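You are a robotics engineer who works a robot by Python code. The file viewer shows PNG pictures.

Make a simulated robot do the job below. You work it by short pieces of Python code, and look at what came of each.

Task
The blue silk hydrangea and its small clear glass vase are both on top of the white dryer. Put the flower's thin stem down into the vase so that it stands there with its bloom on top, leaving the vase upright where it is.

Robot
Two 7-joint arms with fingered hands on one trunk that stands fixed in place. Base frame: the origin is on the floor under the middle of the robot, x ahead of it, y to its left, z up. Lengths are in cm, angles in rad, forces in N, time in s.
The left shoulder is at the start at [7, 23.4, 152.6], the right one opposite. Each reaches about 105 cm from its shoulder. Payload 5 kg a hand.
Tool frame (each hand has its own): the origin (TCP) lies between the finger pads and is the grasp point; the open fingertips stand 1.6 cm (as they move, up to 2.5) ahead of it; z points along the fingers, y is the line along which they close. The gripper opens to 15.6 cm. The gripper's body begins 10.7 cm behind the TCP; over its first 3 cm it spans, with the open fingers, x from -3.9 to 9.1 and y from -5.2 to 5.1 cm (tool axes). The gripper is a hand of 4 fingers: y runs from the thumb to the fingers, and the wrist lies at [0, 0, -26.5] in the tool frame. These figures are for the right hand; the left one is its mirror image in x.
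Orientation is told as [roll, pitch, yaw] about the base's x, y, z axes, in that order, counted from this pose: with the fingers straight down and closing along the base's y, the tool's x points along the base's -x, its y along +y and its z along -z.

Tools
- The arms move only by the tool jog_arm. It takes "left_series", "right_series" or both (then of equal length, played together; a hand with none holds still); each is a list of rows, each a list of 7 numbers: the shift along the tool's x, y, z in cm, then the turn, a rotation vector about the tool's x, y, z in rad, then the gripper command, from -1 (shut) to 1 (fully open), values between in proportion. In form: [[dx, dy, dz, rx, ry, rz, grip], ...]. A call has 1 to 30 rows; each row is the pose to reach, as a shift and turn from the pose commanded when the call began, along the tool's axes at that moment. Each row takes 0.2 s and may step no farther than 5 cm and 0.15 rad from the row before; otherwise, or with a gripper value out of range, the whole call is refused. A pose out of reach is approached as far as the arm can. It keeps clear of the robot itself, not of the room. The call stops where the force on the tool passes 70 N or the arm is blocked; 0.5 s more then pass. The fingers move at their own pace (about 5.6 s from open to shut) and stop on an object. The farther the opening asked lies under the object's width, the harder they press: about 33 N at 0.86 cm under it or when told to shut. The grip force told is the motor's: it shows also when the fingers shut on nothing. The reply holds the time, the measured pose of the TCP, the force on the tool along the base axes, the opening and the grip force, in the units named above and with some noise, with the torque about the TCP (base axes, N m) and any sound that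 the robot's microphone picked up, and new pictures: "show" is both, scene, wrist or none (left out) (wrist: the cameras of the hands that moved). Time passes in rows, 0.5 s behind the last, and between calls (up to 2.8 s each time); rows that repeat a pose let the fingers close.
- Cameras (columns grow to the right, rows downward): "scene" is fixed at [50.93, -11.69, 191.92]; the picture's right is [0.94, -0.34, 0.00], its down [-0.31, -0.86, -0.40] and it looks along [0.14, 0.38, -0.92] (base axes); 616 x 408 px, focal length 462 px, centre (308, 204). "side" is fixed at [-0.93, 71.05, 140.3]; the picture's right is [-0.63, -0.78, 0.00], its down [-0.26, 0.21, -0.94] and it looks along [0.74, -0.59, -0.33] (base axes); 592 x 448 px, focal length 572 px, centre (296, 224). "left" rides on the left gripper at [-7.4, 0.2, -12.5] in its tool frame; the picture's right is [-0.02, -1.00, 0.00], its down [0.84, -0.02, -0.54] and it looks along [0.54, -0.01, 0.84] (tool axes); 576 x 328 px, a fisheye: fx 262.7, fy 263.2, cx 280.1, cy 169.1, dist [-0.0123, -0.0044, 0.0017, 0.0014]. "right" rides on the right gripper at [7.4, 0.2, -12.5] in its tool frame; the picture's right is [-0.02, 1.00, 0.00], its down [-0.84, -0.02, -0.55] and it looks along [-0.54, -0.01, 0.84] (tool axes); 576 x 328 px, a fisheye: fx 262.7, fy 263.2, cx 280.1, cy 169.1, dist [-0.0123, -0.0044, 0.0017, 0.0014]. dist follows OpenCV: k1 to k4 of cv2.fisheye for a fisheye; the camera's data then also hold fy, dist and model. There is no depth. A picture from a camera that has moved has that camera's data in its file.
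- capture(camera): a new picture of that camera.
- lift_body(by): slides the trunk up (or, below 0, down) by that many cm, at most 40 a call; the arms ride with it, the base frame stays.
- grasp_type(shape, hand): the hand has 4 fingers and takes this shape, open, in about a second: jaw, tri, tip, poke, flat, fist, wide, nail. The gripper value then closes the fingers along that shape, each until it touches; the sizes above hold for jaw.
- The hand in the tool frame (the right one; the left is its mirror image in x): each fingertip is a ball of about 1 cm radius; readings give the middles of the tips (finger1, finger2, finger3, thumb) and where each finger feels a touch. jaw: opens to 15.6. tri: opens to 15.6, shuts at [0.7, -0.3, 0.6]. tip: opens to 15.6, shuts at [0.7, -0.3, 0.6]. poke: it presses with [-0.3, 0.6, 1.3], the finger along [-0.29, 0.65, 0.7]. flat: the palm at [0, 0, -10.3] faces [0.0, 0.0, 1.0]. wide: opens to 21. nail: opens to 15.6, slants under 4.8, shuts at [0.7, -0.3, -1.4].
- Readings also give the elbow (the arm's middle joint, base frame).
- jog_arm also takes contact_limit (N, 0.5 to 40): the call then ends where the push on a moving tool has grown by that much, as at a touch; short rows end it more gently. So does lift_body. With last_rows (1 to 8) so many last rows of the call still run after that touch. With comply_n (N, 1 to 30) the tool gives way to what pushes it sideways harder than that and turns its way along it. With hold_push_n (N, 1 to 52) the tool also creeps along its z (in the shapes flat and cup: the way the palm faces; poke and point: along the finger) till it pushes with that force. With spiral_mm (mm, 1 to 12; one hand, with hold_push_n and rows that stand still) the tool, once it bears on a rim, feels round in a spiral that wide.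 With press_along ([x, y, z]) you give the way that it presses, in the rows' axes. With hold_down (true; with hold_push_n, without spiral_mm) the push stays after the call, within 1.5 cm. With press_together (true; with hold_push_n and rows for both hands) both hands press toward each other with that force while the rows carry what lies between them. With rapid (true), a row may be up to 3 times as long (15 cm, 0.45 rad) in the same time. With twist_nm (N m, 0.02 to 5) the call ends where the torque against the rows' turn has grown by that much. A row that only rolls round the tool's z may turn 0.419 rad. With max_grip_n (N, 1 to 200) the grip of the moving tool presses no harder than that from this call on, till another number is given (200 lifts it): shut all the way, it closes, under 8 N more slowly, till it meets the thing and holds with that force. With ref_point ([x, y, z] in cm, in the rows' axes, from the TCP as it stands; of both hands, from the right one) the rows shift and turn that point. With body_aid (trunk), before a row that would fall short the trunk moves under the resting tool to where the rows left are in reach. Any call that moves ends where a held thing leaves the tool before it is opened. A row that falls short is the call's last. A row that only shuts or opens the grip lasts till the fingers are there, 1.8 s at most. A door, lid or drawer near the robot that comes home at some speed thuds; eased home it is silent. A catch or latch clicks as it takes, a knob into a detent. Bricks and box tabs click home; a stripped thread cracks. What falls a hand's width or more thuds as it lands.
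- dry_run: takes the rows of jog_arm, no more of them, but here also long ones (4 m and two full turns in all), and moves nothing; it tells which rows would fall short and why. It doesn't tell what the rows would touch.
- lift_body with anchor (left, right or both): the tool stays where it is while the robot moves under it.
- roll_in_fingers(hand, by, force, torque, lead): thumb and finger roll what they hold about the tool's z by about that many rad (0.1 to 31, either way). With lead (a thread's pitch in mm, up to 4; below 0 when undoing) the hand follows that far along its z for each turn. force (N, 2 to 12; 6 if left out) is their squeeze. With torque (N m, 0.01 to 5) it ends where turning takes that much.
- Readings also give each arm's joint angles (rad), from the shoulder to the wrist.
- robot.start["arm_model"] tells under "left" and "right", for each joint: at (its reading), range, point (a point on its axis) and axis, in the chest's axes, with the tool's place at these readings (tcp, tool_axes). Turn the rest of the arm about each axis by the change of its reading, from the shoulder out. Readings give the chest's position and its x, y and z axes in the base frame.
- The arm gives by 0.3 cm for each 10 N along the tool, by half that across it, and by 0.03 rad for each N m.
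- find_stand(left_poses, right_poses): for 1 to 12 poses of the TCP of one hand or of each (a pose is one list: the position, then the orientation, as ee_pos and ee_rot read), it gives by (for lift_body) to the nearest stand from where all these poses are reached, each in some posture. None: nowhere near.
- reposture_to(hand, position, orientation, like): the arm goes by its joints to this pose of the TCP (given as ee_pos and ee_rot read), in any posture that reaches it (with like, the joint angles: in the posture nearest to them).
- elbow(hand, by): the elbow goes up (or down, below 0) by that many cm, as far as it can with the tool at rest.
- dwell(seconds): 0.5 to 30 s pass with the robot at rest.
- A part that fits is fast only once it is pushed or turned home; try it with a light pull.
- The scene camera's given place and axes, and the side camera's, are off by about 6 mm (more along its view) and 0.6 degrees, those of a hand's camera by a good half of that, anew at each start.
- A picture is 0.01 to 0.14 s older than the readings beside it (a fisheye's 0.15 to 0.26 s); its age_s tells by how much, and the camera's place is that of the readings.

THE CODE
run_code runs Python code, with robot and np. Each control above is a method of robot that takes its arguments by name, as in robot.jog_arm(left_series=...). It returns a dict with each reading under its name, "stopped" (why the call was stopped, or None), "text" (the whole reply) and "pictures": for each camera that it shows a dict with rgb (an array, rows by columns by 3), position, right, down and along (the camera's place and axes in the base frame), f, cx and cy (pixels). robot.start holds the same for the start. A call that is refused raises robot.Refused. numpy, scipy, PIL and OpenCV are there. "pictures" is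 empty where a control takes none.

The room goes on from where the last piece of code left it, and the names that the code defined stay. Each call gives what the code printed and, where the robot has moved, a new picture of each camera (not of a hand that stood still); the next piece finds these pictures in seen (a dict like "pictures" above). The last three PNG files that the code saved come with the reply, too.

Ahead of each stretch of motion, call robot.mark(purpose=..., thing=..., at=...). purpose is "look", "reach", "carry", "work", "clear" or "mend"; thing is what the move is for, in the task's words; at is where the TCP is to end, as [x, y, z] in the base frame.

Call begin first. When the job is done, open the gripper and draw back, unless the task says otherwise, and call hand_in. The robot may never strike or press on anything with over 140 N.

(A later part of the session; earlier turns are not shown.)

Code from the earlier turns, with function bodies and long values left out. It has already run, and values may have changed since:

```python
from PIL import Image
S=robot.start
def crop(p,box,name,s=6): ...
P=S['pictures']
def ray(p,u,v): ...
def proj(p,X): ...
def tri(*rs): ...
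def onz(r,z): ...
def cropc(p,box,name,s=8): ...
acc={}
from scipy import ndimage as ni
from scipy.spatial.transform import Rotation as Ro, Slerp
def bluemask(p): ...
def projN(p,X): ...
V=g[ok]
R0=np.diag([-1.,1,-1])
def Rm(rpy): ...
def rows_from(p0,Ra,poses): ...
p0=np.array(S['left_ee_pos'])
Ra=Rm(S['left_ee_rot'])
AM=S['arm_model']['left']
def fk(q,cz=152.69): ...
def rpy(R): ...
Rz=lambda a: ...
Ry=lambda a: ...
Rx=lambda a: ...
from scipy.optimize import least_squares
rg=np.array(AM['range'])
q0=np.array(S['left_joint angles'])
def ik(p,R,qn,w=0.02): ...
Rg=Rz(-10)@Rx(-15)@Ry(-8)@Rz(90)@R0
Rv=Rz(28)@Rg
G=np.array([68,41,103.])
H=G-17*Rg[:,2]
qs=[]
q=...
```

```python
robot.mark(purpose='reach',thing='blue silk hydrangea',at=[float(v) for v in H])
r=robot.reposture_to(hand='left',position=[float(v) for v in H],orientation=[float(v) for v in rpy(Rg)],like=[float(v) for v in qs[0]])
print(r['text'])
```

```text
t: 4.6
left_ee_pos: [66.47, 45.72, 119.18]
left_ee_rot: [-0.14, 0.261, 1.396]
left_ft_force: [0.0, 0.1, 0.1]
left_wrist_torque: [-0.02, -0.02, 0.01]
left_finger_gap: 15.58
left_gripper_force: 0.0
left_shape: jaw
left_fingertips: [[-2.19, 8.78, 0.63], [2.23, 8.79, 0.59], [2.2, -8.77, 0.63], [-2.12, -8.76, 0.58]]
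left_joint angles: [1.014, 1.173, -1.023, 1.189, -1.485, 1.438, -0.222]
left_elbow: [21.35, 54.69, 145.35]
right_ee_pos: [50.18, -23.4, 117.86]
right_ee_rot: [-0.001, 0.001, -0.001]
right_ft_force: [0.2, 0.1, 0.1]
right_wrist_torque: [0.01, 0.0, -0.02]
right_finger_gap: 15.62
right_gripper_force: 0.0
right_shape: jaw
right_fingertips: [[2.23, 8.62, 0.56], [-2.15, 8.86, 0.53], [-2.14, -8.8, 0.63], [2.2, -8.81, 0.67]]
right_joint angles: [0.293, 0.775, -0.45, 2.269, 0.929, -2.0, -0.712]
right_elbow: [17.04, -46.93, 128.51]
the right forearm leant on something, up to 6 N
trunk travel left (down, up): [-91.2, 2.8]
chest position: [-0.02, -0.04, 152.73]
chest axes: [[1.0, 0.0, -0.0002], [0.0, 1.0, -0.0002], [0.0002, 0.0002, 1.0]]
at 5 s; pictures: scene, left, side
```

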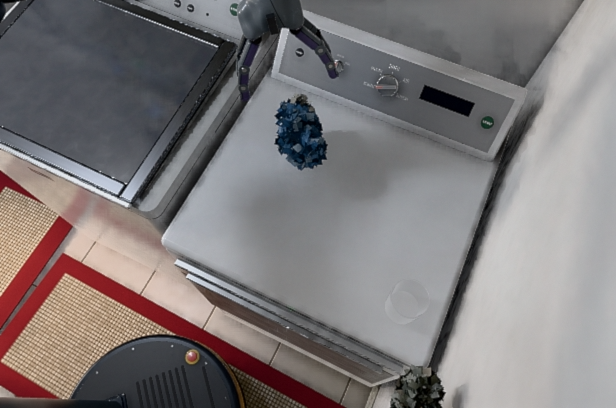

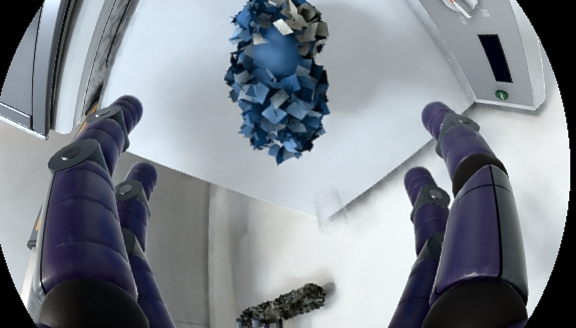

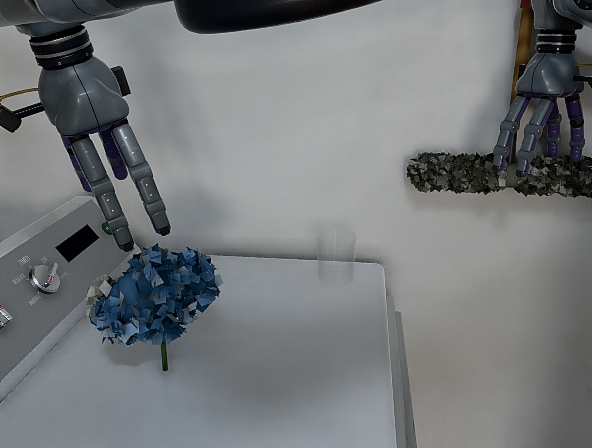

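```python
Hv={k:dict(v) for k,v in seen.items()}
c=robot.capture(camera='right'); print(c['text']); Hv['right']=c['pictures']['right']
def plane(p,a,b):
    o,d1=ray(p,*a);_,d2=ray(p,*b);n=np.cross(d1,d2);n/=np.linalg.norm(n);return n,n@o
n1,c1=plane(P['side'],(526,10),(520,90)); n2,c2=plane(P['right'],(240,320),(248,230))
for z in (115,130,140,145): print(z,np.linalg.solve([n1[:2],n2[:2]],[c1-n1[2]*z,c2-n2[2]*z]))
L=robot.capture(camera='left')['pictures']['left']; Hv['left']=L
a=L['rgb'].astype(float)
m=bluemask(L); m[:60,250:328]|=(a[:60,250:328].mean(-1)<150); m=ni.binary_fill_holes(ni.binary_closing(np.pad(m,6,'edge'),iterations=4))[6:-6,6:-6]
u,v=projN(L,V); k=m[np.clip(v.round().astype(int),0,327),np.clip(u.round().astype(int),0,575)]
W=V[k]; print(W.mean(0),W.min(0),W.max(0))
T=(W-G)@Rg
for x in (-2.2,2.2):
    for z in (-6,-4,-2,0,1,2,3,4,5):
        s=T[(abs(T[:,0]-x)<.6)&(abs(T[:,2]-z)<.4)]
        if len(s): print(x,z,s[:,1].min().round(1),s[:,1].max().round(1))
print(proj(L,G),proj(L,[76.06,-.27,101.4]),proj(L,[76.06,-.27,92]))
crop(L,(190,0,370,180),'a.png',6); crop(Hv['side'],(470,0,592,210),'b.png',5); cropc(L,(290,160,380,250),'c.png',10)
```

```text
taken
115 [ 54.88 -25.7 ]
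130 [ 55.66 -25.55]
140 [ 56.18 -25.45]
145 [ 56.44 -25.39]
[ 68.02  41.52 103.82] [62.5 31.6 95.4] [ 74.8  50.8 113.1]
-2.2 -6 -2.3 3.9
-2.2 -4 -4.5 4.4
-2.2 -2 -4.7 4.5
-2.2 0 -4.8 5.1
-2.2 1 -4.7 5.7
-2.2 2 -4.6 5.8
-2.2 3 -4.5 4.9
-2.2 4 -4.6 4.1
-2.2 5 -4.5 2.7
2.2 -6 -3.2 3.6
2.2 -4 -4.0 4.0
2.2 -2 -4.4 5.2
2.2 0 -4.8 5.3
2.2 1 -4.8 5.4
2.2 2 -4.9 5.2
2.2 3 -4.6 3.8
2.2 4 -4.4 3.8
2.2 5 -2.3 2.6
[279.18  82.1 ] [331.52 229.09] [322.99 197.63]
at 5 s; pictures: a.png, b.png, c.png
```

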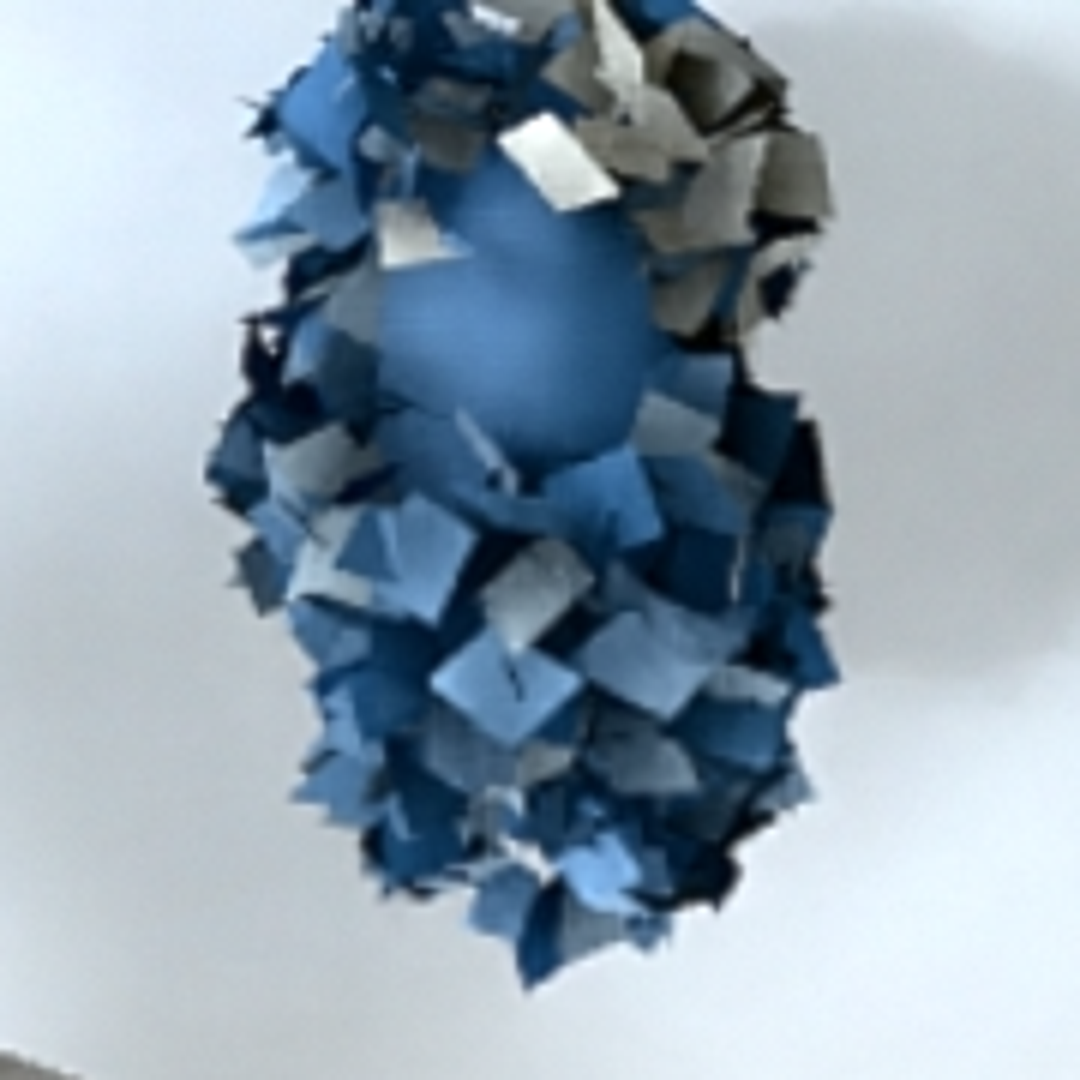

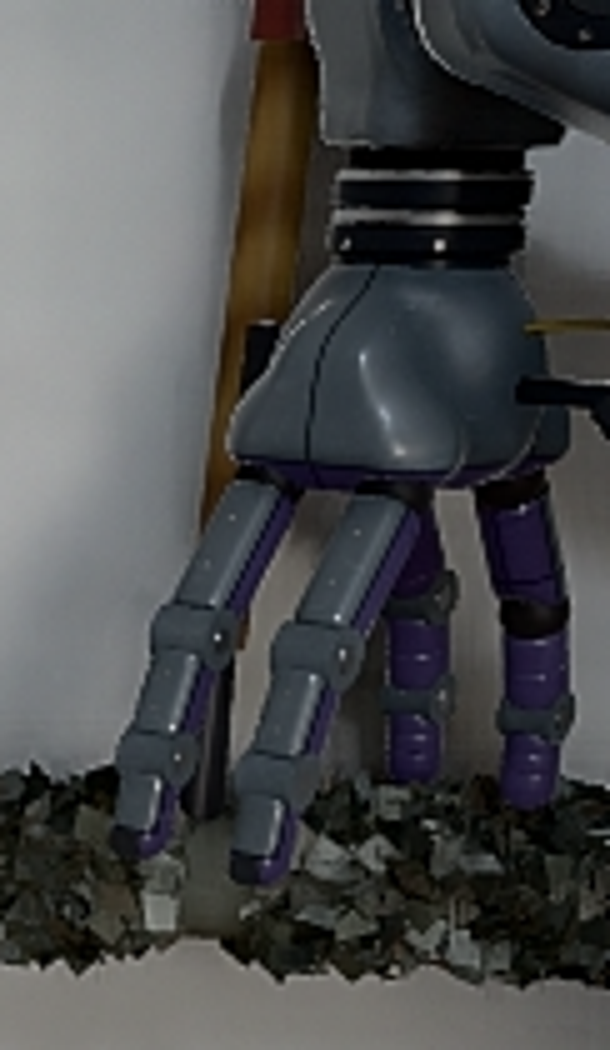

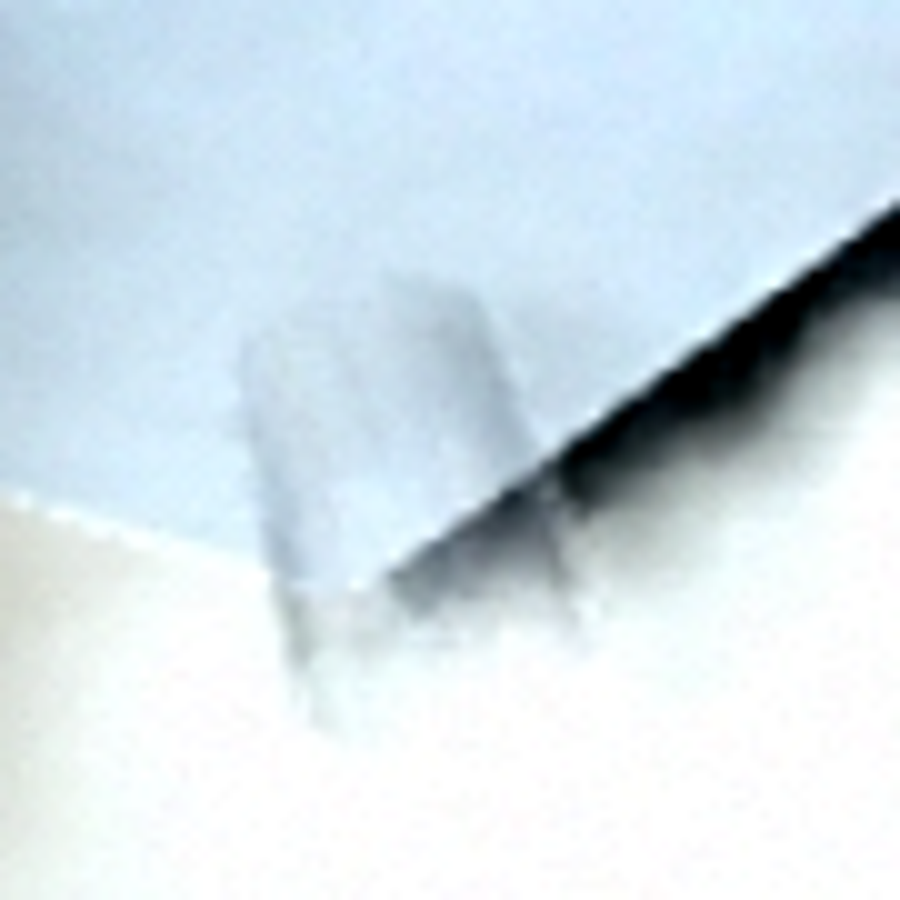

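```python
def ease(n): 
    s=np.arange(1,n+1)/n; return s*s*(3-2*s)
def brief(r):
    print('\n'.join(l for l in r['text'].split('\n') if not l.startswith(('right_f','right_w','right_g','right_s','right_ee_rot','chest axes','trunk'))))
rows=[[0,0.15*s,16.7*s,0,0,0,1-0.28*s] for s in ease(11)]
robot.mark(purpose='reach',thing='blue silk hydrangea',at=[67.8,41.1,103.2])
r=robot.jog_arm(left_series=[[float(v) for v in w] for w in rows]); brief(r)
```

```text
t: 7.1
left_ee_pos: [67.71, 41.01, 103.2]
left_ee_rot: [-0.14, 0.261, 1.394]
left_ft_force: [1.0, -0.9, 1.1]
left_wrist_torque: [-0.01, -0.02, -0.02]
left_finger_gap: 13.48
left_gripper_force: 0.0
left_shape: jaw
left_fingertips: [[-2.23, 7.7, 0.67], [2.26, 7.73, 0.71], [2.19, -7.64, 0.72], [-2.19, -7.68, 0.57]]
left_joint angles: [0.86, 0.99, -1.082, 1.031, -1.524, 1.199, -0.272]
left_elbow: [24.47, 51.02, 139.76]
right_ee_pos: [50.17, -23.41, 117.86]
right_joint angles: [0.293, 0.775, -0.45, 2.269, 0.929, -2.0, -0.712]
right_elbow: [17.04, -46.93, 128.51]
left joints allow a turn about the tool's z of: [2.618, -3.142]
chest position: [-0.03, -0.05, 152.73]
at 7 s; pictures: scene, left, side
```

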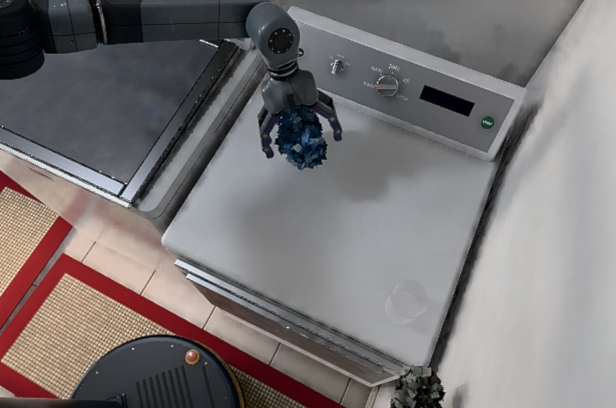

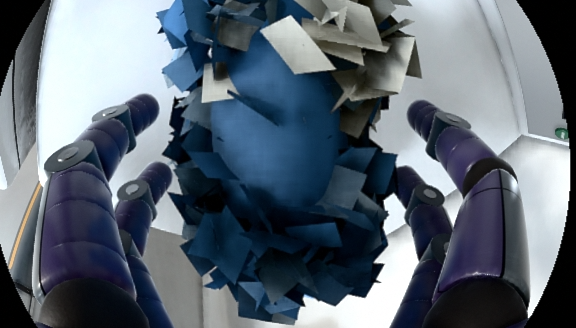

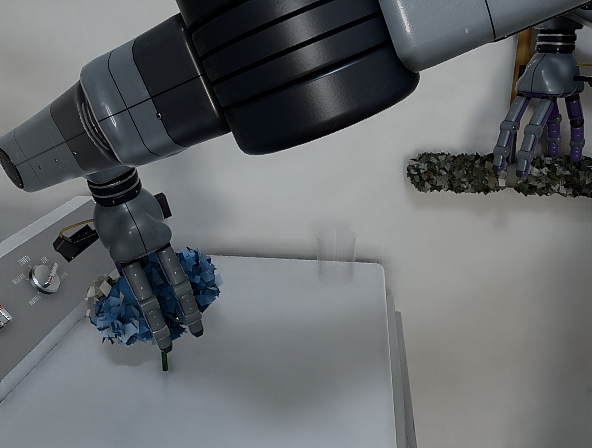

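```python
robot.mark(purpose='reach',thing='blue silk hydrangea',at=[67.7,41.0,103.2])
r=robot.jog_arm(left_series=[[0,0,0,0,0,0,-1]]*6,max_grip_n=8); brief(r)
```

```text
t: 11.3
left_ee_pos: [67.71, 40.98, 103.18]
left_ee_rot: [-0.14, 0.261, 1.394]
left_ft_force: [-0.4, 0.1, 0.2]
left_mean force: [0.06, -0.06, 0.12]
left_wrist_torque: [0.02, -0.02, 0.0]
left_finger_gap: 6.49
left_gripper_force: 8.2
left_shape: jaw
left_fingertips: [[-2.19, 4.36, 0.62], [2.17, 3.88, 0.63], [2.12, -4.38, 0.54], [-2.18, -4.09, 0.57]]
left_touch: [[-2.28, 3.54, 0.73], [2.08, 3.14, 0.75], [2.26, -3.68, 0.57], [-2.05, -3.34, 0.35]]
left_joint angles: [0.86, 0.99, -1.082, 1.033, -1.524, 1.197, -0.271]
left_elbow: [24.5, 50.79, 139.89]
right_ee_pos: [50.18, -23.4, 117.86]
right_mean force: [0.13, -0.04, 0.05]
right_joint angles: [0.293, 0.775, -0.45, 2.269, 0.929, -2.0, -0.712]
right_elbow: [17.04, -46.93, 128.51]
left joints allow a turn about the tool's z of: [2.618, -3.142]
chest position: [-0.02, -0.04, 152.73]
at 11 s; pictures: scene, left, side
```

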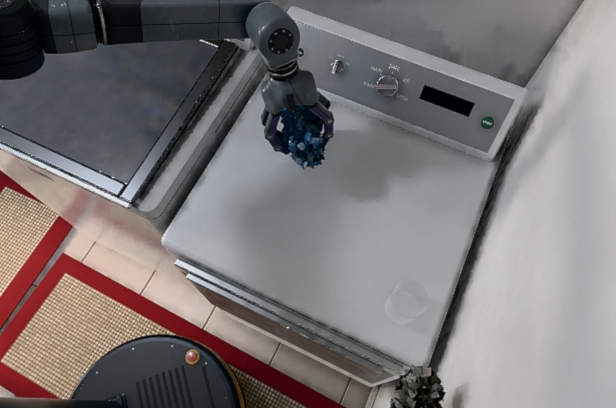

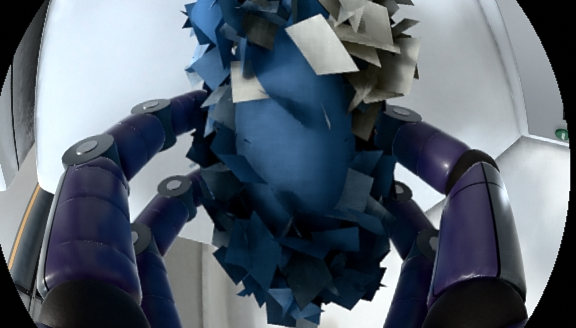

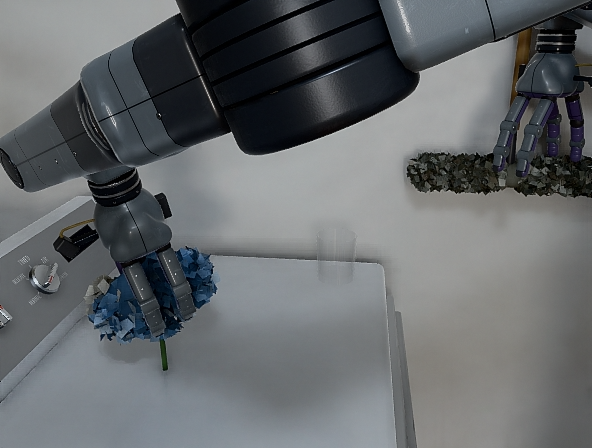

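```python
Gv={c:robot.capture(camera=c)['pictures'][c] for c in ['side','right','scene','left']}
def stemline(p,box):
    a=p['rgb'][box[1]:box[3],box[0]:box[2]].astype(float)
    m=(a[...,1]-a[...,2]>6)&(a[...,1]-a[...,0]>4)
    l,n=ni.label(m,np.ones((3,3))); s=ni.sum(m,l,range(1,n+1)); m=l==(np.argmax(s)+1)
    v,u=np.nonzero(m); X=np.c_[u+box[0],v+box[1]].astype(float); c=X.mean(0); d=np.linalg.svd(X-c)[2][0]; t=(X-c)@d
    return c+d*t.min(),c+d*t.max(),len(X)
for D in (acc,Gv): print(stemline(D['side'],(150,330,180,380)),stemline(D['right'],(520,150,550,180)))
crop(Gv['side'],(70,220,250,390),'b.png',6)
crop(Gv['right'],(500,130,576,250),'c.png',8)
pg=np.array(r['left_ee_pos']);Rgm=Rm(r['left_ee_rot'])
tip_t=Rgm.T@(np.array([67.28,40.84,91.75])-pg); print(tip_t)
Rv=Rz(28)@Rgm
print(robot.dry_run(left_series=rows_from(pg,Rgm,[(pg+[0,0,12],Rgm,-1),([73,20,117],Rz(14)@Rgm,-1),([76.5,0,116],Rv,-1),([76.5,0,105],Rv,-1)]))['text'])
```

```text
(array([162.61, 342.12]), array([165.05, 370.08]), 150) (array([531.52, 161.55]), array([542.11, 170.87]), 31)
(array([161.75, 339.81]), array([164.85, 369.12]), 170) (array([538.88, 168.12]), array([541.88, 171.12]), 8)
[-2.74  1.94 10.93]
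every row is in reach
left fingertips at the last pose, as now bent (base frame): [[72.2, 0.6, 103.4], [73.9, -3.3, 104.6], [81.6, -0.5, 105.7], [80.0, 3.4, 104.5]]
at 11 s; pictures: scene, side, b.png, c.png
```

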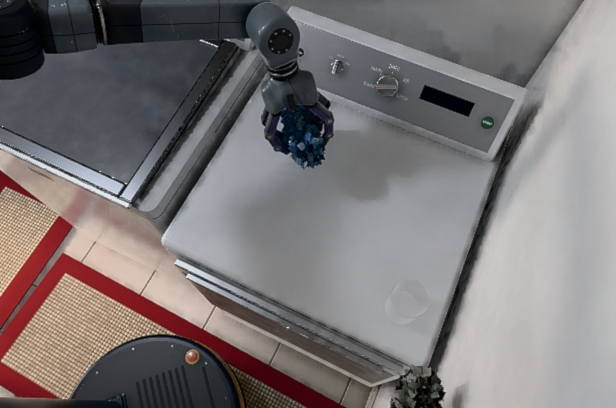

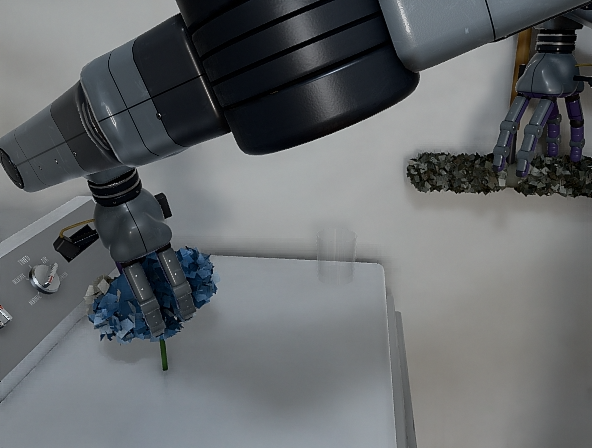

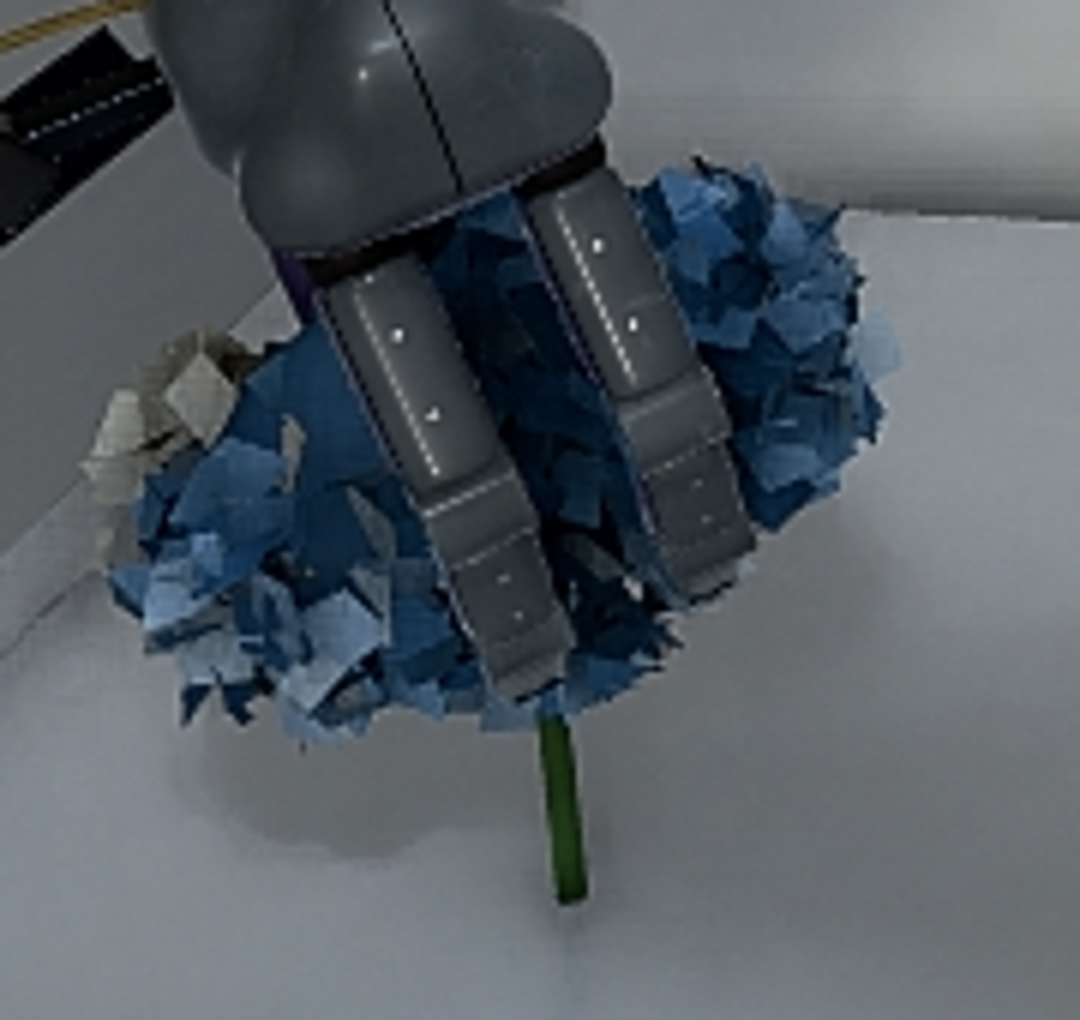

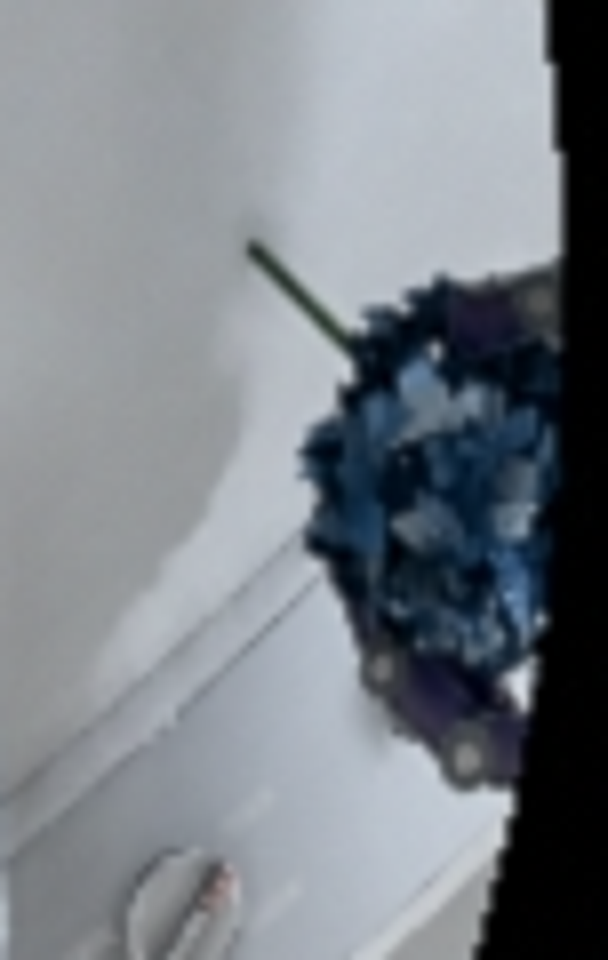

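```python
for uv in [(366,405),(372,390),(378,405),(383,392)]:
    a=onz(ray(P['scene'],*uv),0); b=onz(ray(P['scene'],*uv),9); print('scene',uv,a,round(a[0]-a[1],1),round(b[0]-b[1],1))
for uv in [(205,2),(300,84),(200,8),(298,92)]:
    a=onz(ray(P['right'],*uv),0); b=onz(ray(P['right'],*uv),9); print('right',uv,a,round(a[0]-a[1],1),round(b[0]-b[1],1))
print('mop end',tri(ray(P['side'],408,173),ray(L,325,293),ray(P['scene'],424,369)))
me=np.array([67.5,-15,113.4])
for turn in (-30,-20,-10,0,10,20,28):
    Wv=(W-[67.28,40.84,91.75])@Rz(turn).T+[76.06,-.27,103]
    wr=Rz(turn)@(Rgm@([0,0,-26.5]-tip_t))+[76.06,-.27,94]
    print(turn,'max x-y',(Wv[:,0]-Wv[:,1]).max().round(1),'mop',(np.linalg.norm(Wv[:,:2]-me[:2],axis=1).min()-4.5).round(1),'reach',np.linalg.norm(wr-[7,23.3,152.7]).round(1))
crop(acc['scene'],(340,320,470,408),'a.png',8)
```

```text
scene (366, 405) [ 71.92 -18.58   0.  ] 90.5 89.2
scene (372, 390) [ 76.14 -14.46   0.  ] 90.6 89.3
scene (378, 405) [ 76.21 -20.12   0.  ] 96.3 94.8
scene (383, 392) [ 79.84 -16.56   0.  ] 96.4 94.8
right (205, 2) [ 31.33 -59.15   0.  ] 90.5 88.8
right (300, 84) [ 76.55 -14.38   0.  ] 90.9 89.2
right (200, 8) [ 34.05 -61.88   0.  ] 95.9 93.9
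right (298, 92) [ 80.82 -15.41   0.  ] 96.2 94.2
mop end (array([ 71.03, -13.35, 112.99]), [1.07, 1.5, 0.83])
-30 max x-y 85.3 mop 3.3 reach 76.1
-20 max x-y 84.9 mop 3.7 reach 74.8
-10 max x-y 86.0 mop 4.0 reach 73.5
0 max x-y 87.4 mop 4.6 reach 72.3
10 max x-y 88.4 mop 5.1 reach 71.3
20 max x-y 89.1 mop 5.8 reach 70.4
28 max x-y 89.5 mop 6.5 reach 69.8
at 11 s; pictures: a.png
```

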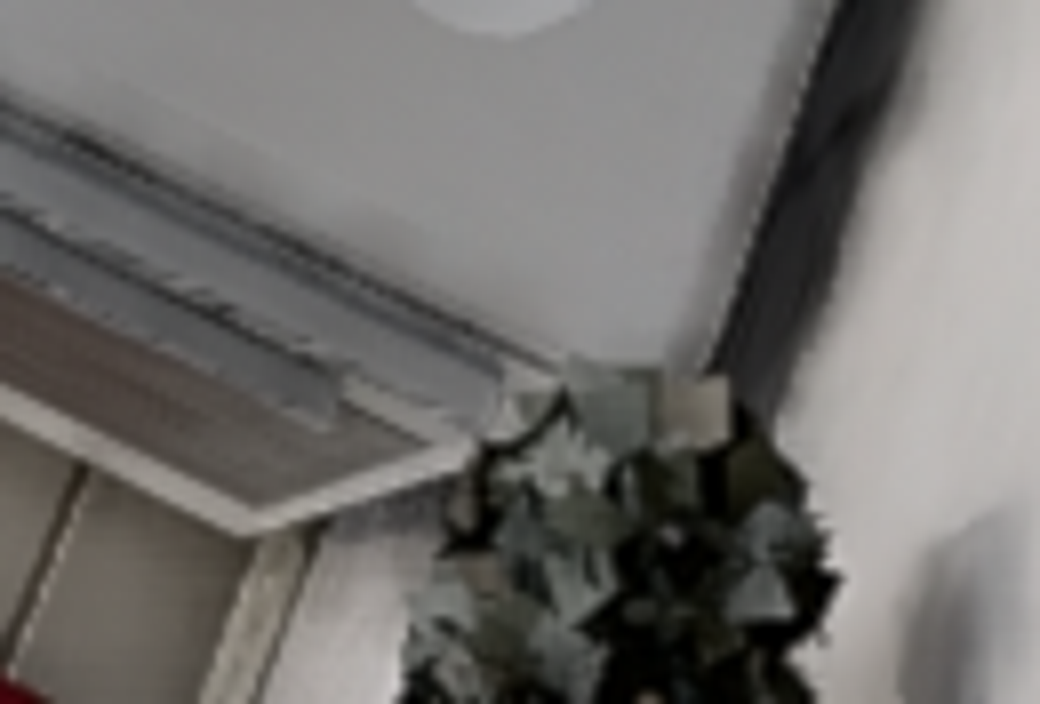

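```python
VC=np.array([76.15,-0.2])
A=np.r_[VC,104.3]-Rgm@tip_t
B=np.array([pg,pg+[0,0,17],A+[-2,12,3],A])
t=np.linspace(0,1,400)[:,None]
C=(1-t)**3*B[0]+3*(1-t)**2*t*B[1]+3*(1-t)*t**2*B[2]+t**3*B[3]
sl=np.r_[0,np.cumsum(np.linalg.norm(np.diff(C,axis=0),axis=1))]
path=np.array([np.interp(ease(24)*sl[-1],sl,C[:,i]) for i in range(3)]).T
rows=[[float(v) for v in w] for w in rows_from(pg,Rgm,[(p,Rgm,-1) for p in path])]
d=robot.dry_run(left_series=rows+rows_from(pg,Rgm,[(A-[0,0,11],Rgm,-1)]))['text']; print(A,d)
if d.startswith('every row'):
    robot.mark(purpose='carry',thing='blue silk hydrangea',at=[float(v) for v in A])
    r=robot.jog_arm(left_series=rows); brief(r)
```

```text
[ 76.58  -0.06 115.73] every row is in reach
left fingertips at the last pose, as now bent (base frame): [[73.0, 2.6, 103.1], [72.6, -1.6, 104.3], [80.8, -2.8, 105.4], [81.2, 1.5, 104.2]]
t: 16.4
left_ee_pos: [76.68, -0.01, 115.84]
left_ee_rot: [-0.14, 0.261, 1.394]
left_ft_force: [0.0, 0.4, 0.3]
left_wrist_torque: [-0.04, -0.01, 0.03]
left_finger_gap: 5.48
left_gripper_force: 7.9
left_shape: jaw
left_fingertips: [[-2.25, 3.71, 0.57], [2.25, 3.24, 0.62], [2.22, -3.89, 0.44], [-2.18, -3.48, 0.48]]
left_touch: [[-2.27, 3.0, 0.71], [2.11, 2.6, 0.71], [2.28, -3.1, 0.38], [-2.1, -2.71, 0.39]]
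left_joint angles: [1.21, 0.321, -1.185, 0.909, -1.801, 1.34, 0.342]
left_elbow: [39.94, 31.54, 141.76]
right_ee_pos: [50.18, -23.4, 117.86]
right_joint angles: [0.293, 0.775, -0.45, 2.269, 0.929, -2.0, -0.712]
right_elbow: [17.04, -46.93, 128.51]
left joints allow a turn about the tool's z of: [3.316, -2.618]
chest position: [-0.02, -0.04, 152.73]
at 16 s; pictures: scene, left, side
```

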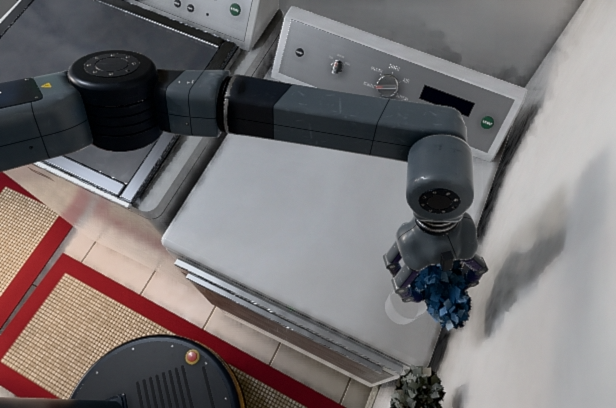

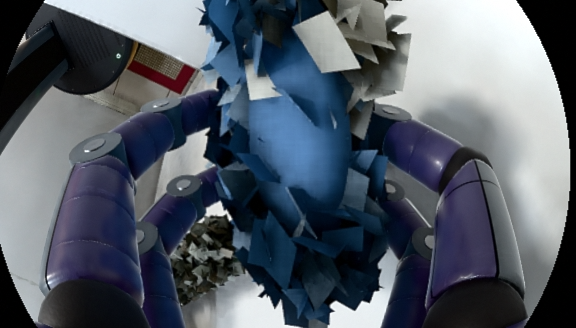

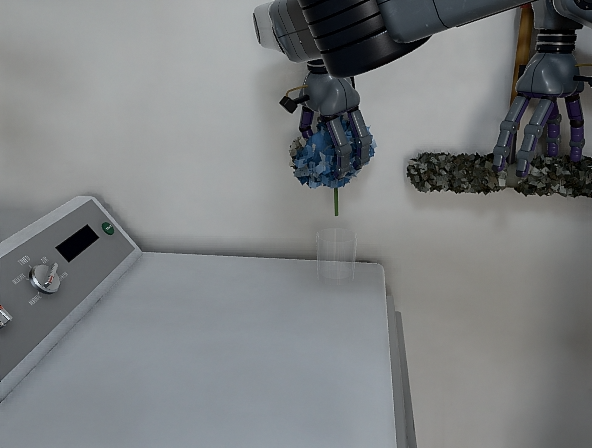

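```python
def avg(c,n=4):
    Ls=[robot.capture(camera=c)['pictures'][c] for i in range(n)]
    o=dict(Ls[-1]); o['rgb']=np.mean([l['rgb'] for l in Ls],0).round().astype(np.uint8); return o
Av={c:avg(c) for c in ['side','right','scene']}
pa=np.array(r['left_ee_pos']);Ram=Rm(r['left_ee_rot']);tip=pa+Ram@tip_t;print(tip)
from PIL import ImageDraw
def over(p,box,name,s,pts):
    im=Image.fromarray(p['rgb']).crop(box);im=im.resize((im.width*s,im.height*s),Image.BICUBIC);d=ImageDraw.Draw(im)
    for X in pts:
        u,v=(proj(p,X)+.5-box[:2])*s; d.ellipse([u-2,v-2,u+2,v+2],fill='red')
    im.save(name)
rim=[[76.06+3.88*np.cos(a),-.27+3.88*np.sin(a),101.4] for a in np.linspace(0,6.28,20)]
over(Av['side'],(270,90,410,300),'a.png',5,rim+[tip])
over(Av['right'],(340,160,520,328),'b.png',6,rim+[tip])
over(Av['scene'],(370,220,510,400),'c.png',6,rim+[tip])
```

```text
[ 76.25  -0.15 104.41]
at 16 s; pictures: a.png, b.png, c.png
```

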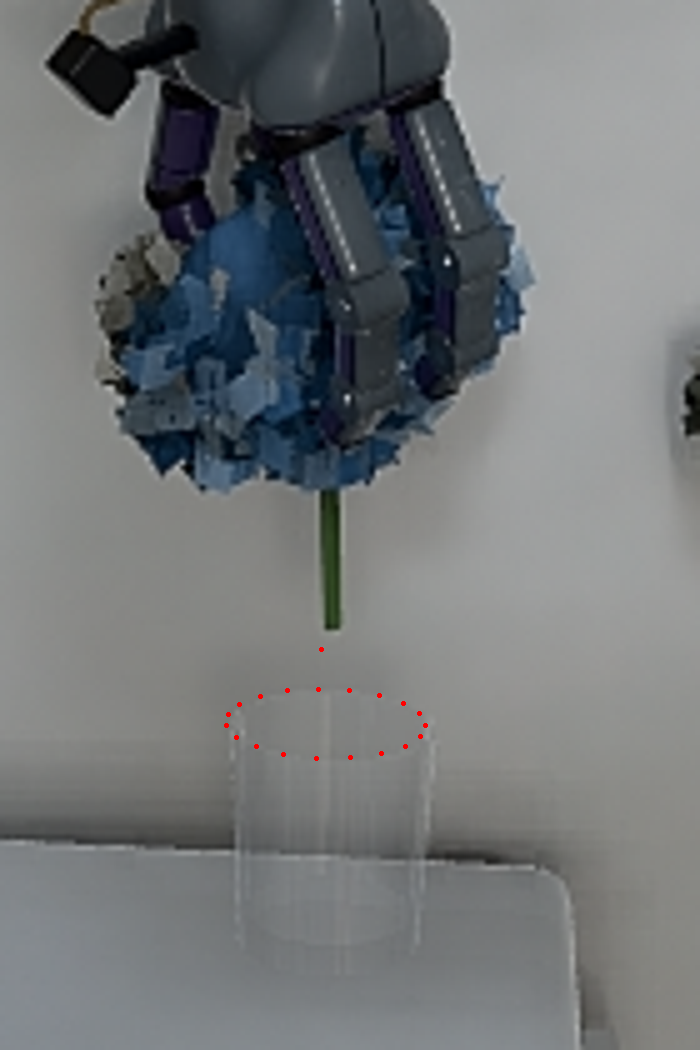

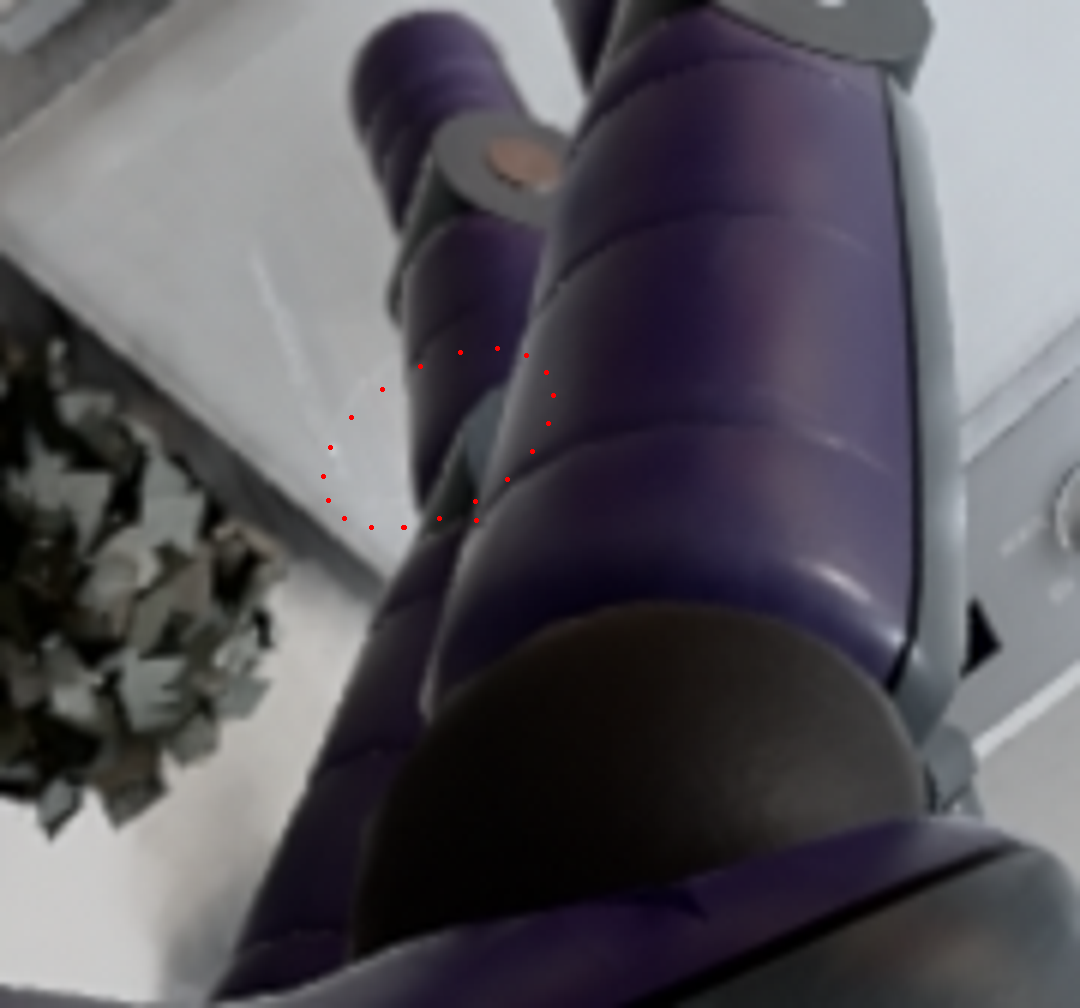

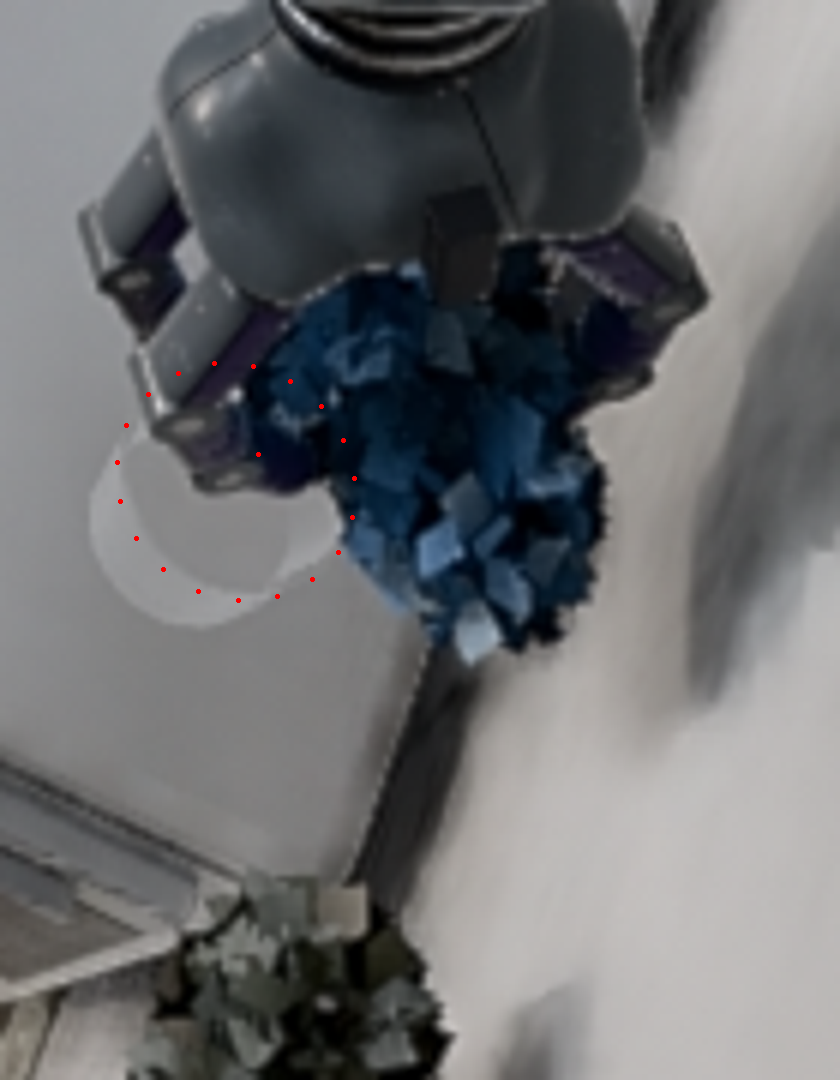

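```python
dz=list(np.arange(1,17)*0.5)+list(8+np.arange(1,15)*0.24)
rows=[[float(v) for v in w] for w in rows_from(pa,Ram,[(pa-[0,0,z],Ram,-1) for z in dz])]
robot.mark(purpose='carry',thing='blue silk hydrangea',at=[76.7,0.0,104.6])
r=robot.jog_arm(left_series=rows,contact_limit=1.5); brief(r)
over(robot.capture(camera='side')['pictures']['side'],(270,130,410,300),'a.png',6,rim)
```

```text
t: 22.5
left_ee_pos: [76.96, -0.06, 105.56]
left_ee_rot: [-0.142, 0.261, 1.394]
left_ft_force: [0.7, 1.1, 0.4]
left_wrist_torque: [-0.01, -0.03, 0.0]
left_finger_gap: 5.49
left_gripper_force: 8.5
left_shape: jaw
left_fingertips: [[-2.15, 3.74, 0.52], [2.14, 3.33, 0.47], [2.22, -3.89, 0.44], [-2.18, -3.48, 0.48]]
left_touch: [[-2.32, 2.88, 0.71], [2.05, 2.45, 0.67], [2.33, -3.15, 0.41], [-2.09, -2.67, 0.33]]
left_joint angles: [1.11, 0.25, -1.215, 0.749, -1.817, 1.194, 0.241]
left_elbow: [38.76, 29.26, 138.16]
right_ee_pos: [50.16, -23.42, 117.85]
right_joint angles: [0.293, 0.775, -0.45, 2.269, 0.929, -2.002, -0.712]
right_elbow: [17.04, -46.93, 128.51]
left joints allow a turn about the tool's z of: [3.142, -2.793]
chest position: [-0.03, -0.05, 152.72]
stopped in row 28 (left hand): the force on the tool changed by as much as was asked; the commanded pose now lies on the row's line, as far along as the tool got
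at 22 s; pictures: scene, left, side, a.png
```

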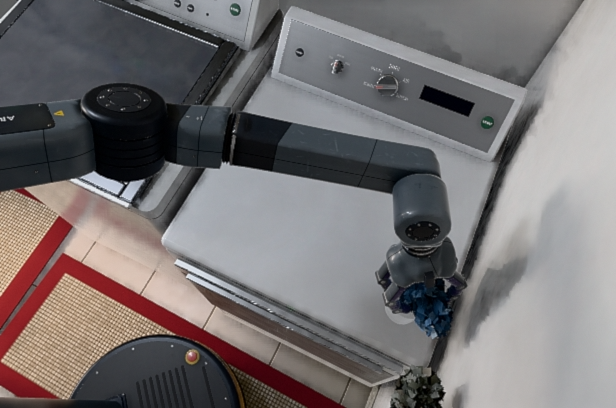

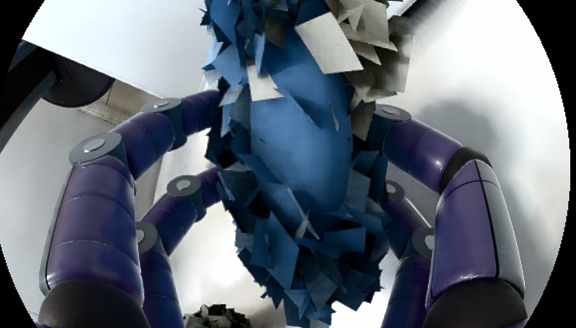

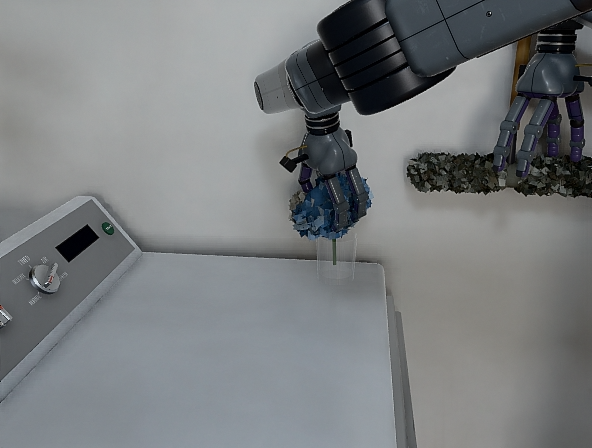

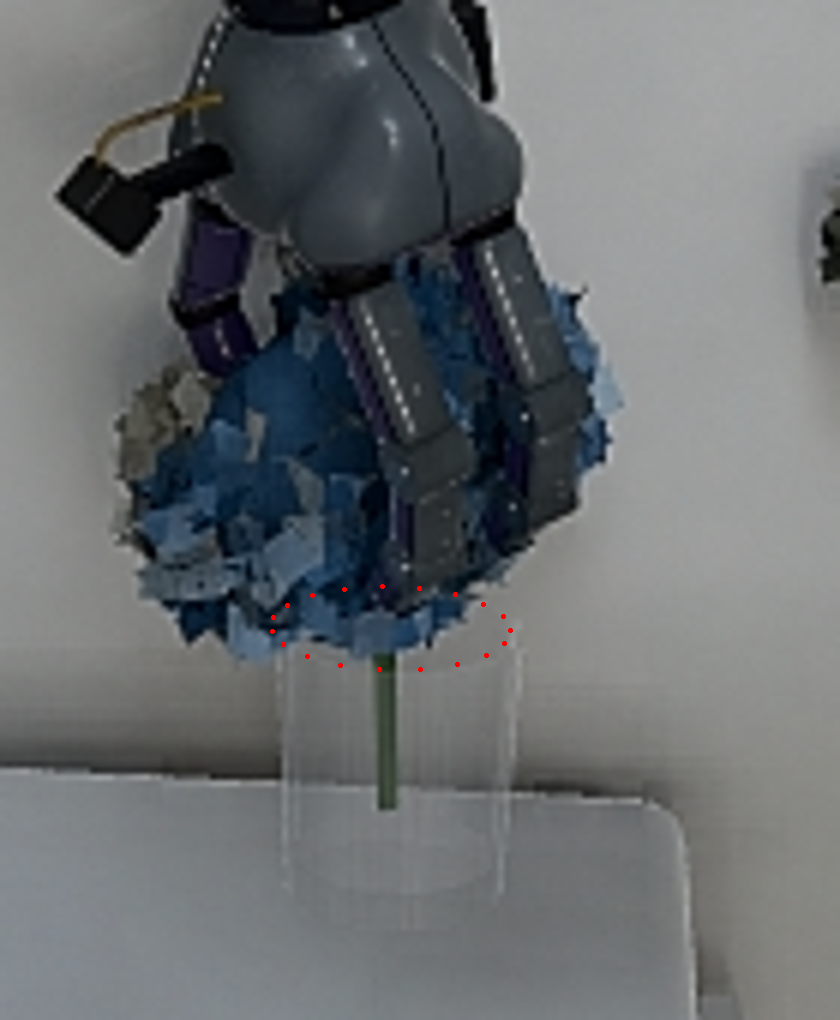

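```python
robot.mark(purpose='clear',thing='blue silk hydrangea',at=[77.0,-0.1,105.6])
r=robot.jog_arm(left_series=[[0,0,0,0,0,0,0.7]]*2); brief(r)
over(robot.capture(camera='side')['pictures']['side'],(270,130,410,300),'a.png',6,rim)
```

```text
t: 24.8
left_ee_pos: [76.86, -0.05, 105.52]
left_ee_rot: [-0.14, 0.261, 1.394]
left_ft_force: [1.4, 0.2, 0.2]
left_mean force: [0.02, 0.18, 0.01]
left_wrist_torque: [0.0, 0.01, -0.01]
left_finger_gap: 13.25
left_gripper_force: 0.1
left_shape: jaw
left_fingertips: [[-2.21, 7.47, 0.67], [2.2, 7.6, 0.54], [2.19, -7.6, 0.63], [-2.11, -7.64, 0.67]]
left_joint angles: [1.11, 0.253, -1.215, 0.752, -1.817, 1.194, 0.241]
left_elbow: [38.5, 29.4, 138.11]
right_ee_pos: [50.17, -23.4, 117.86]
right_mean force: [-0.12, 0.09, -0.01]
right_joint angles: [0.293, 0.775, -0.45, 2.269, 0.929, -2.0, -0.712]
right_elbow: [17.04, -46.93, 128.51]
left joints allow a turn about the tool's z of: [3.142, -2.793]
chest position: [-0.03, -0.04, 152.73]
at 25 s; pictures: scene, left, side, a.png
```

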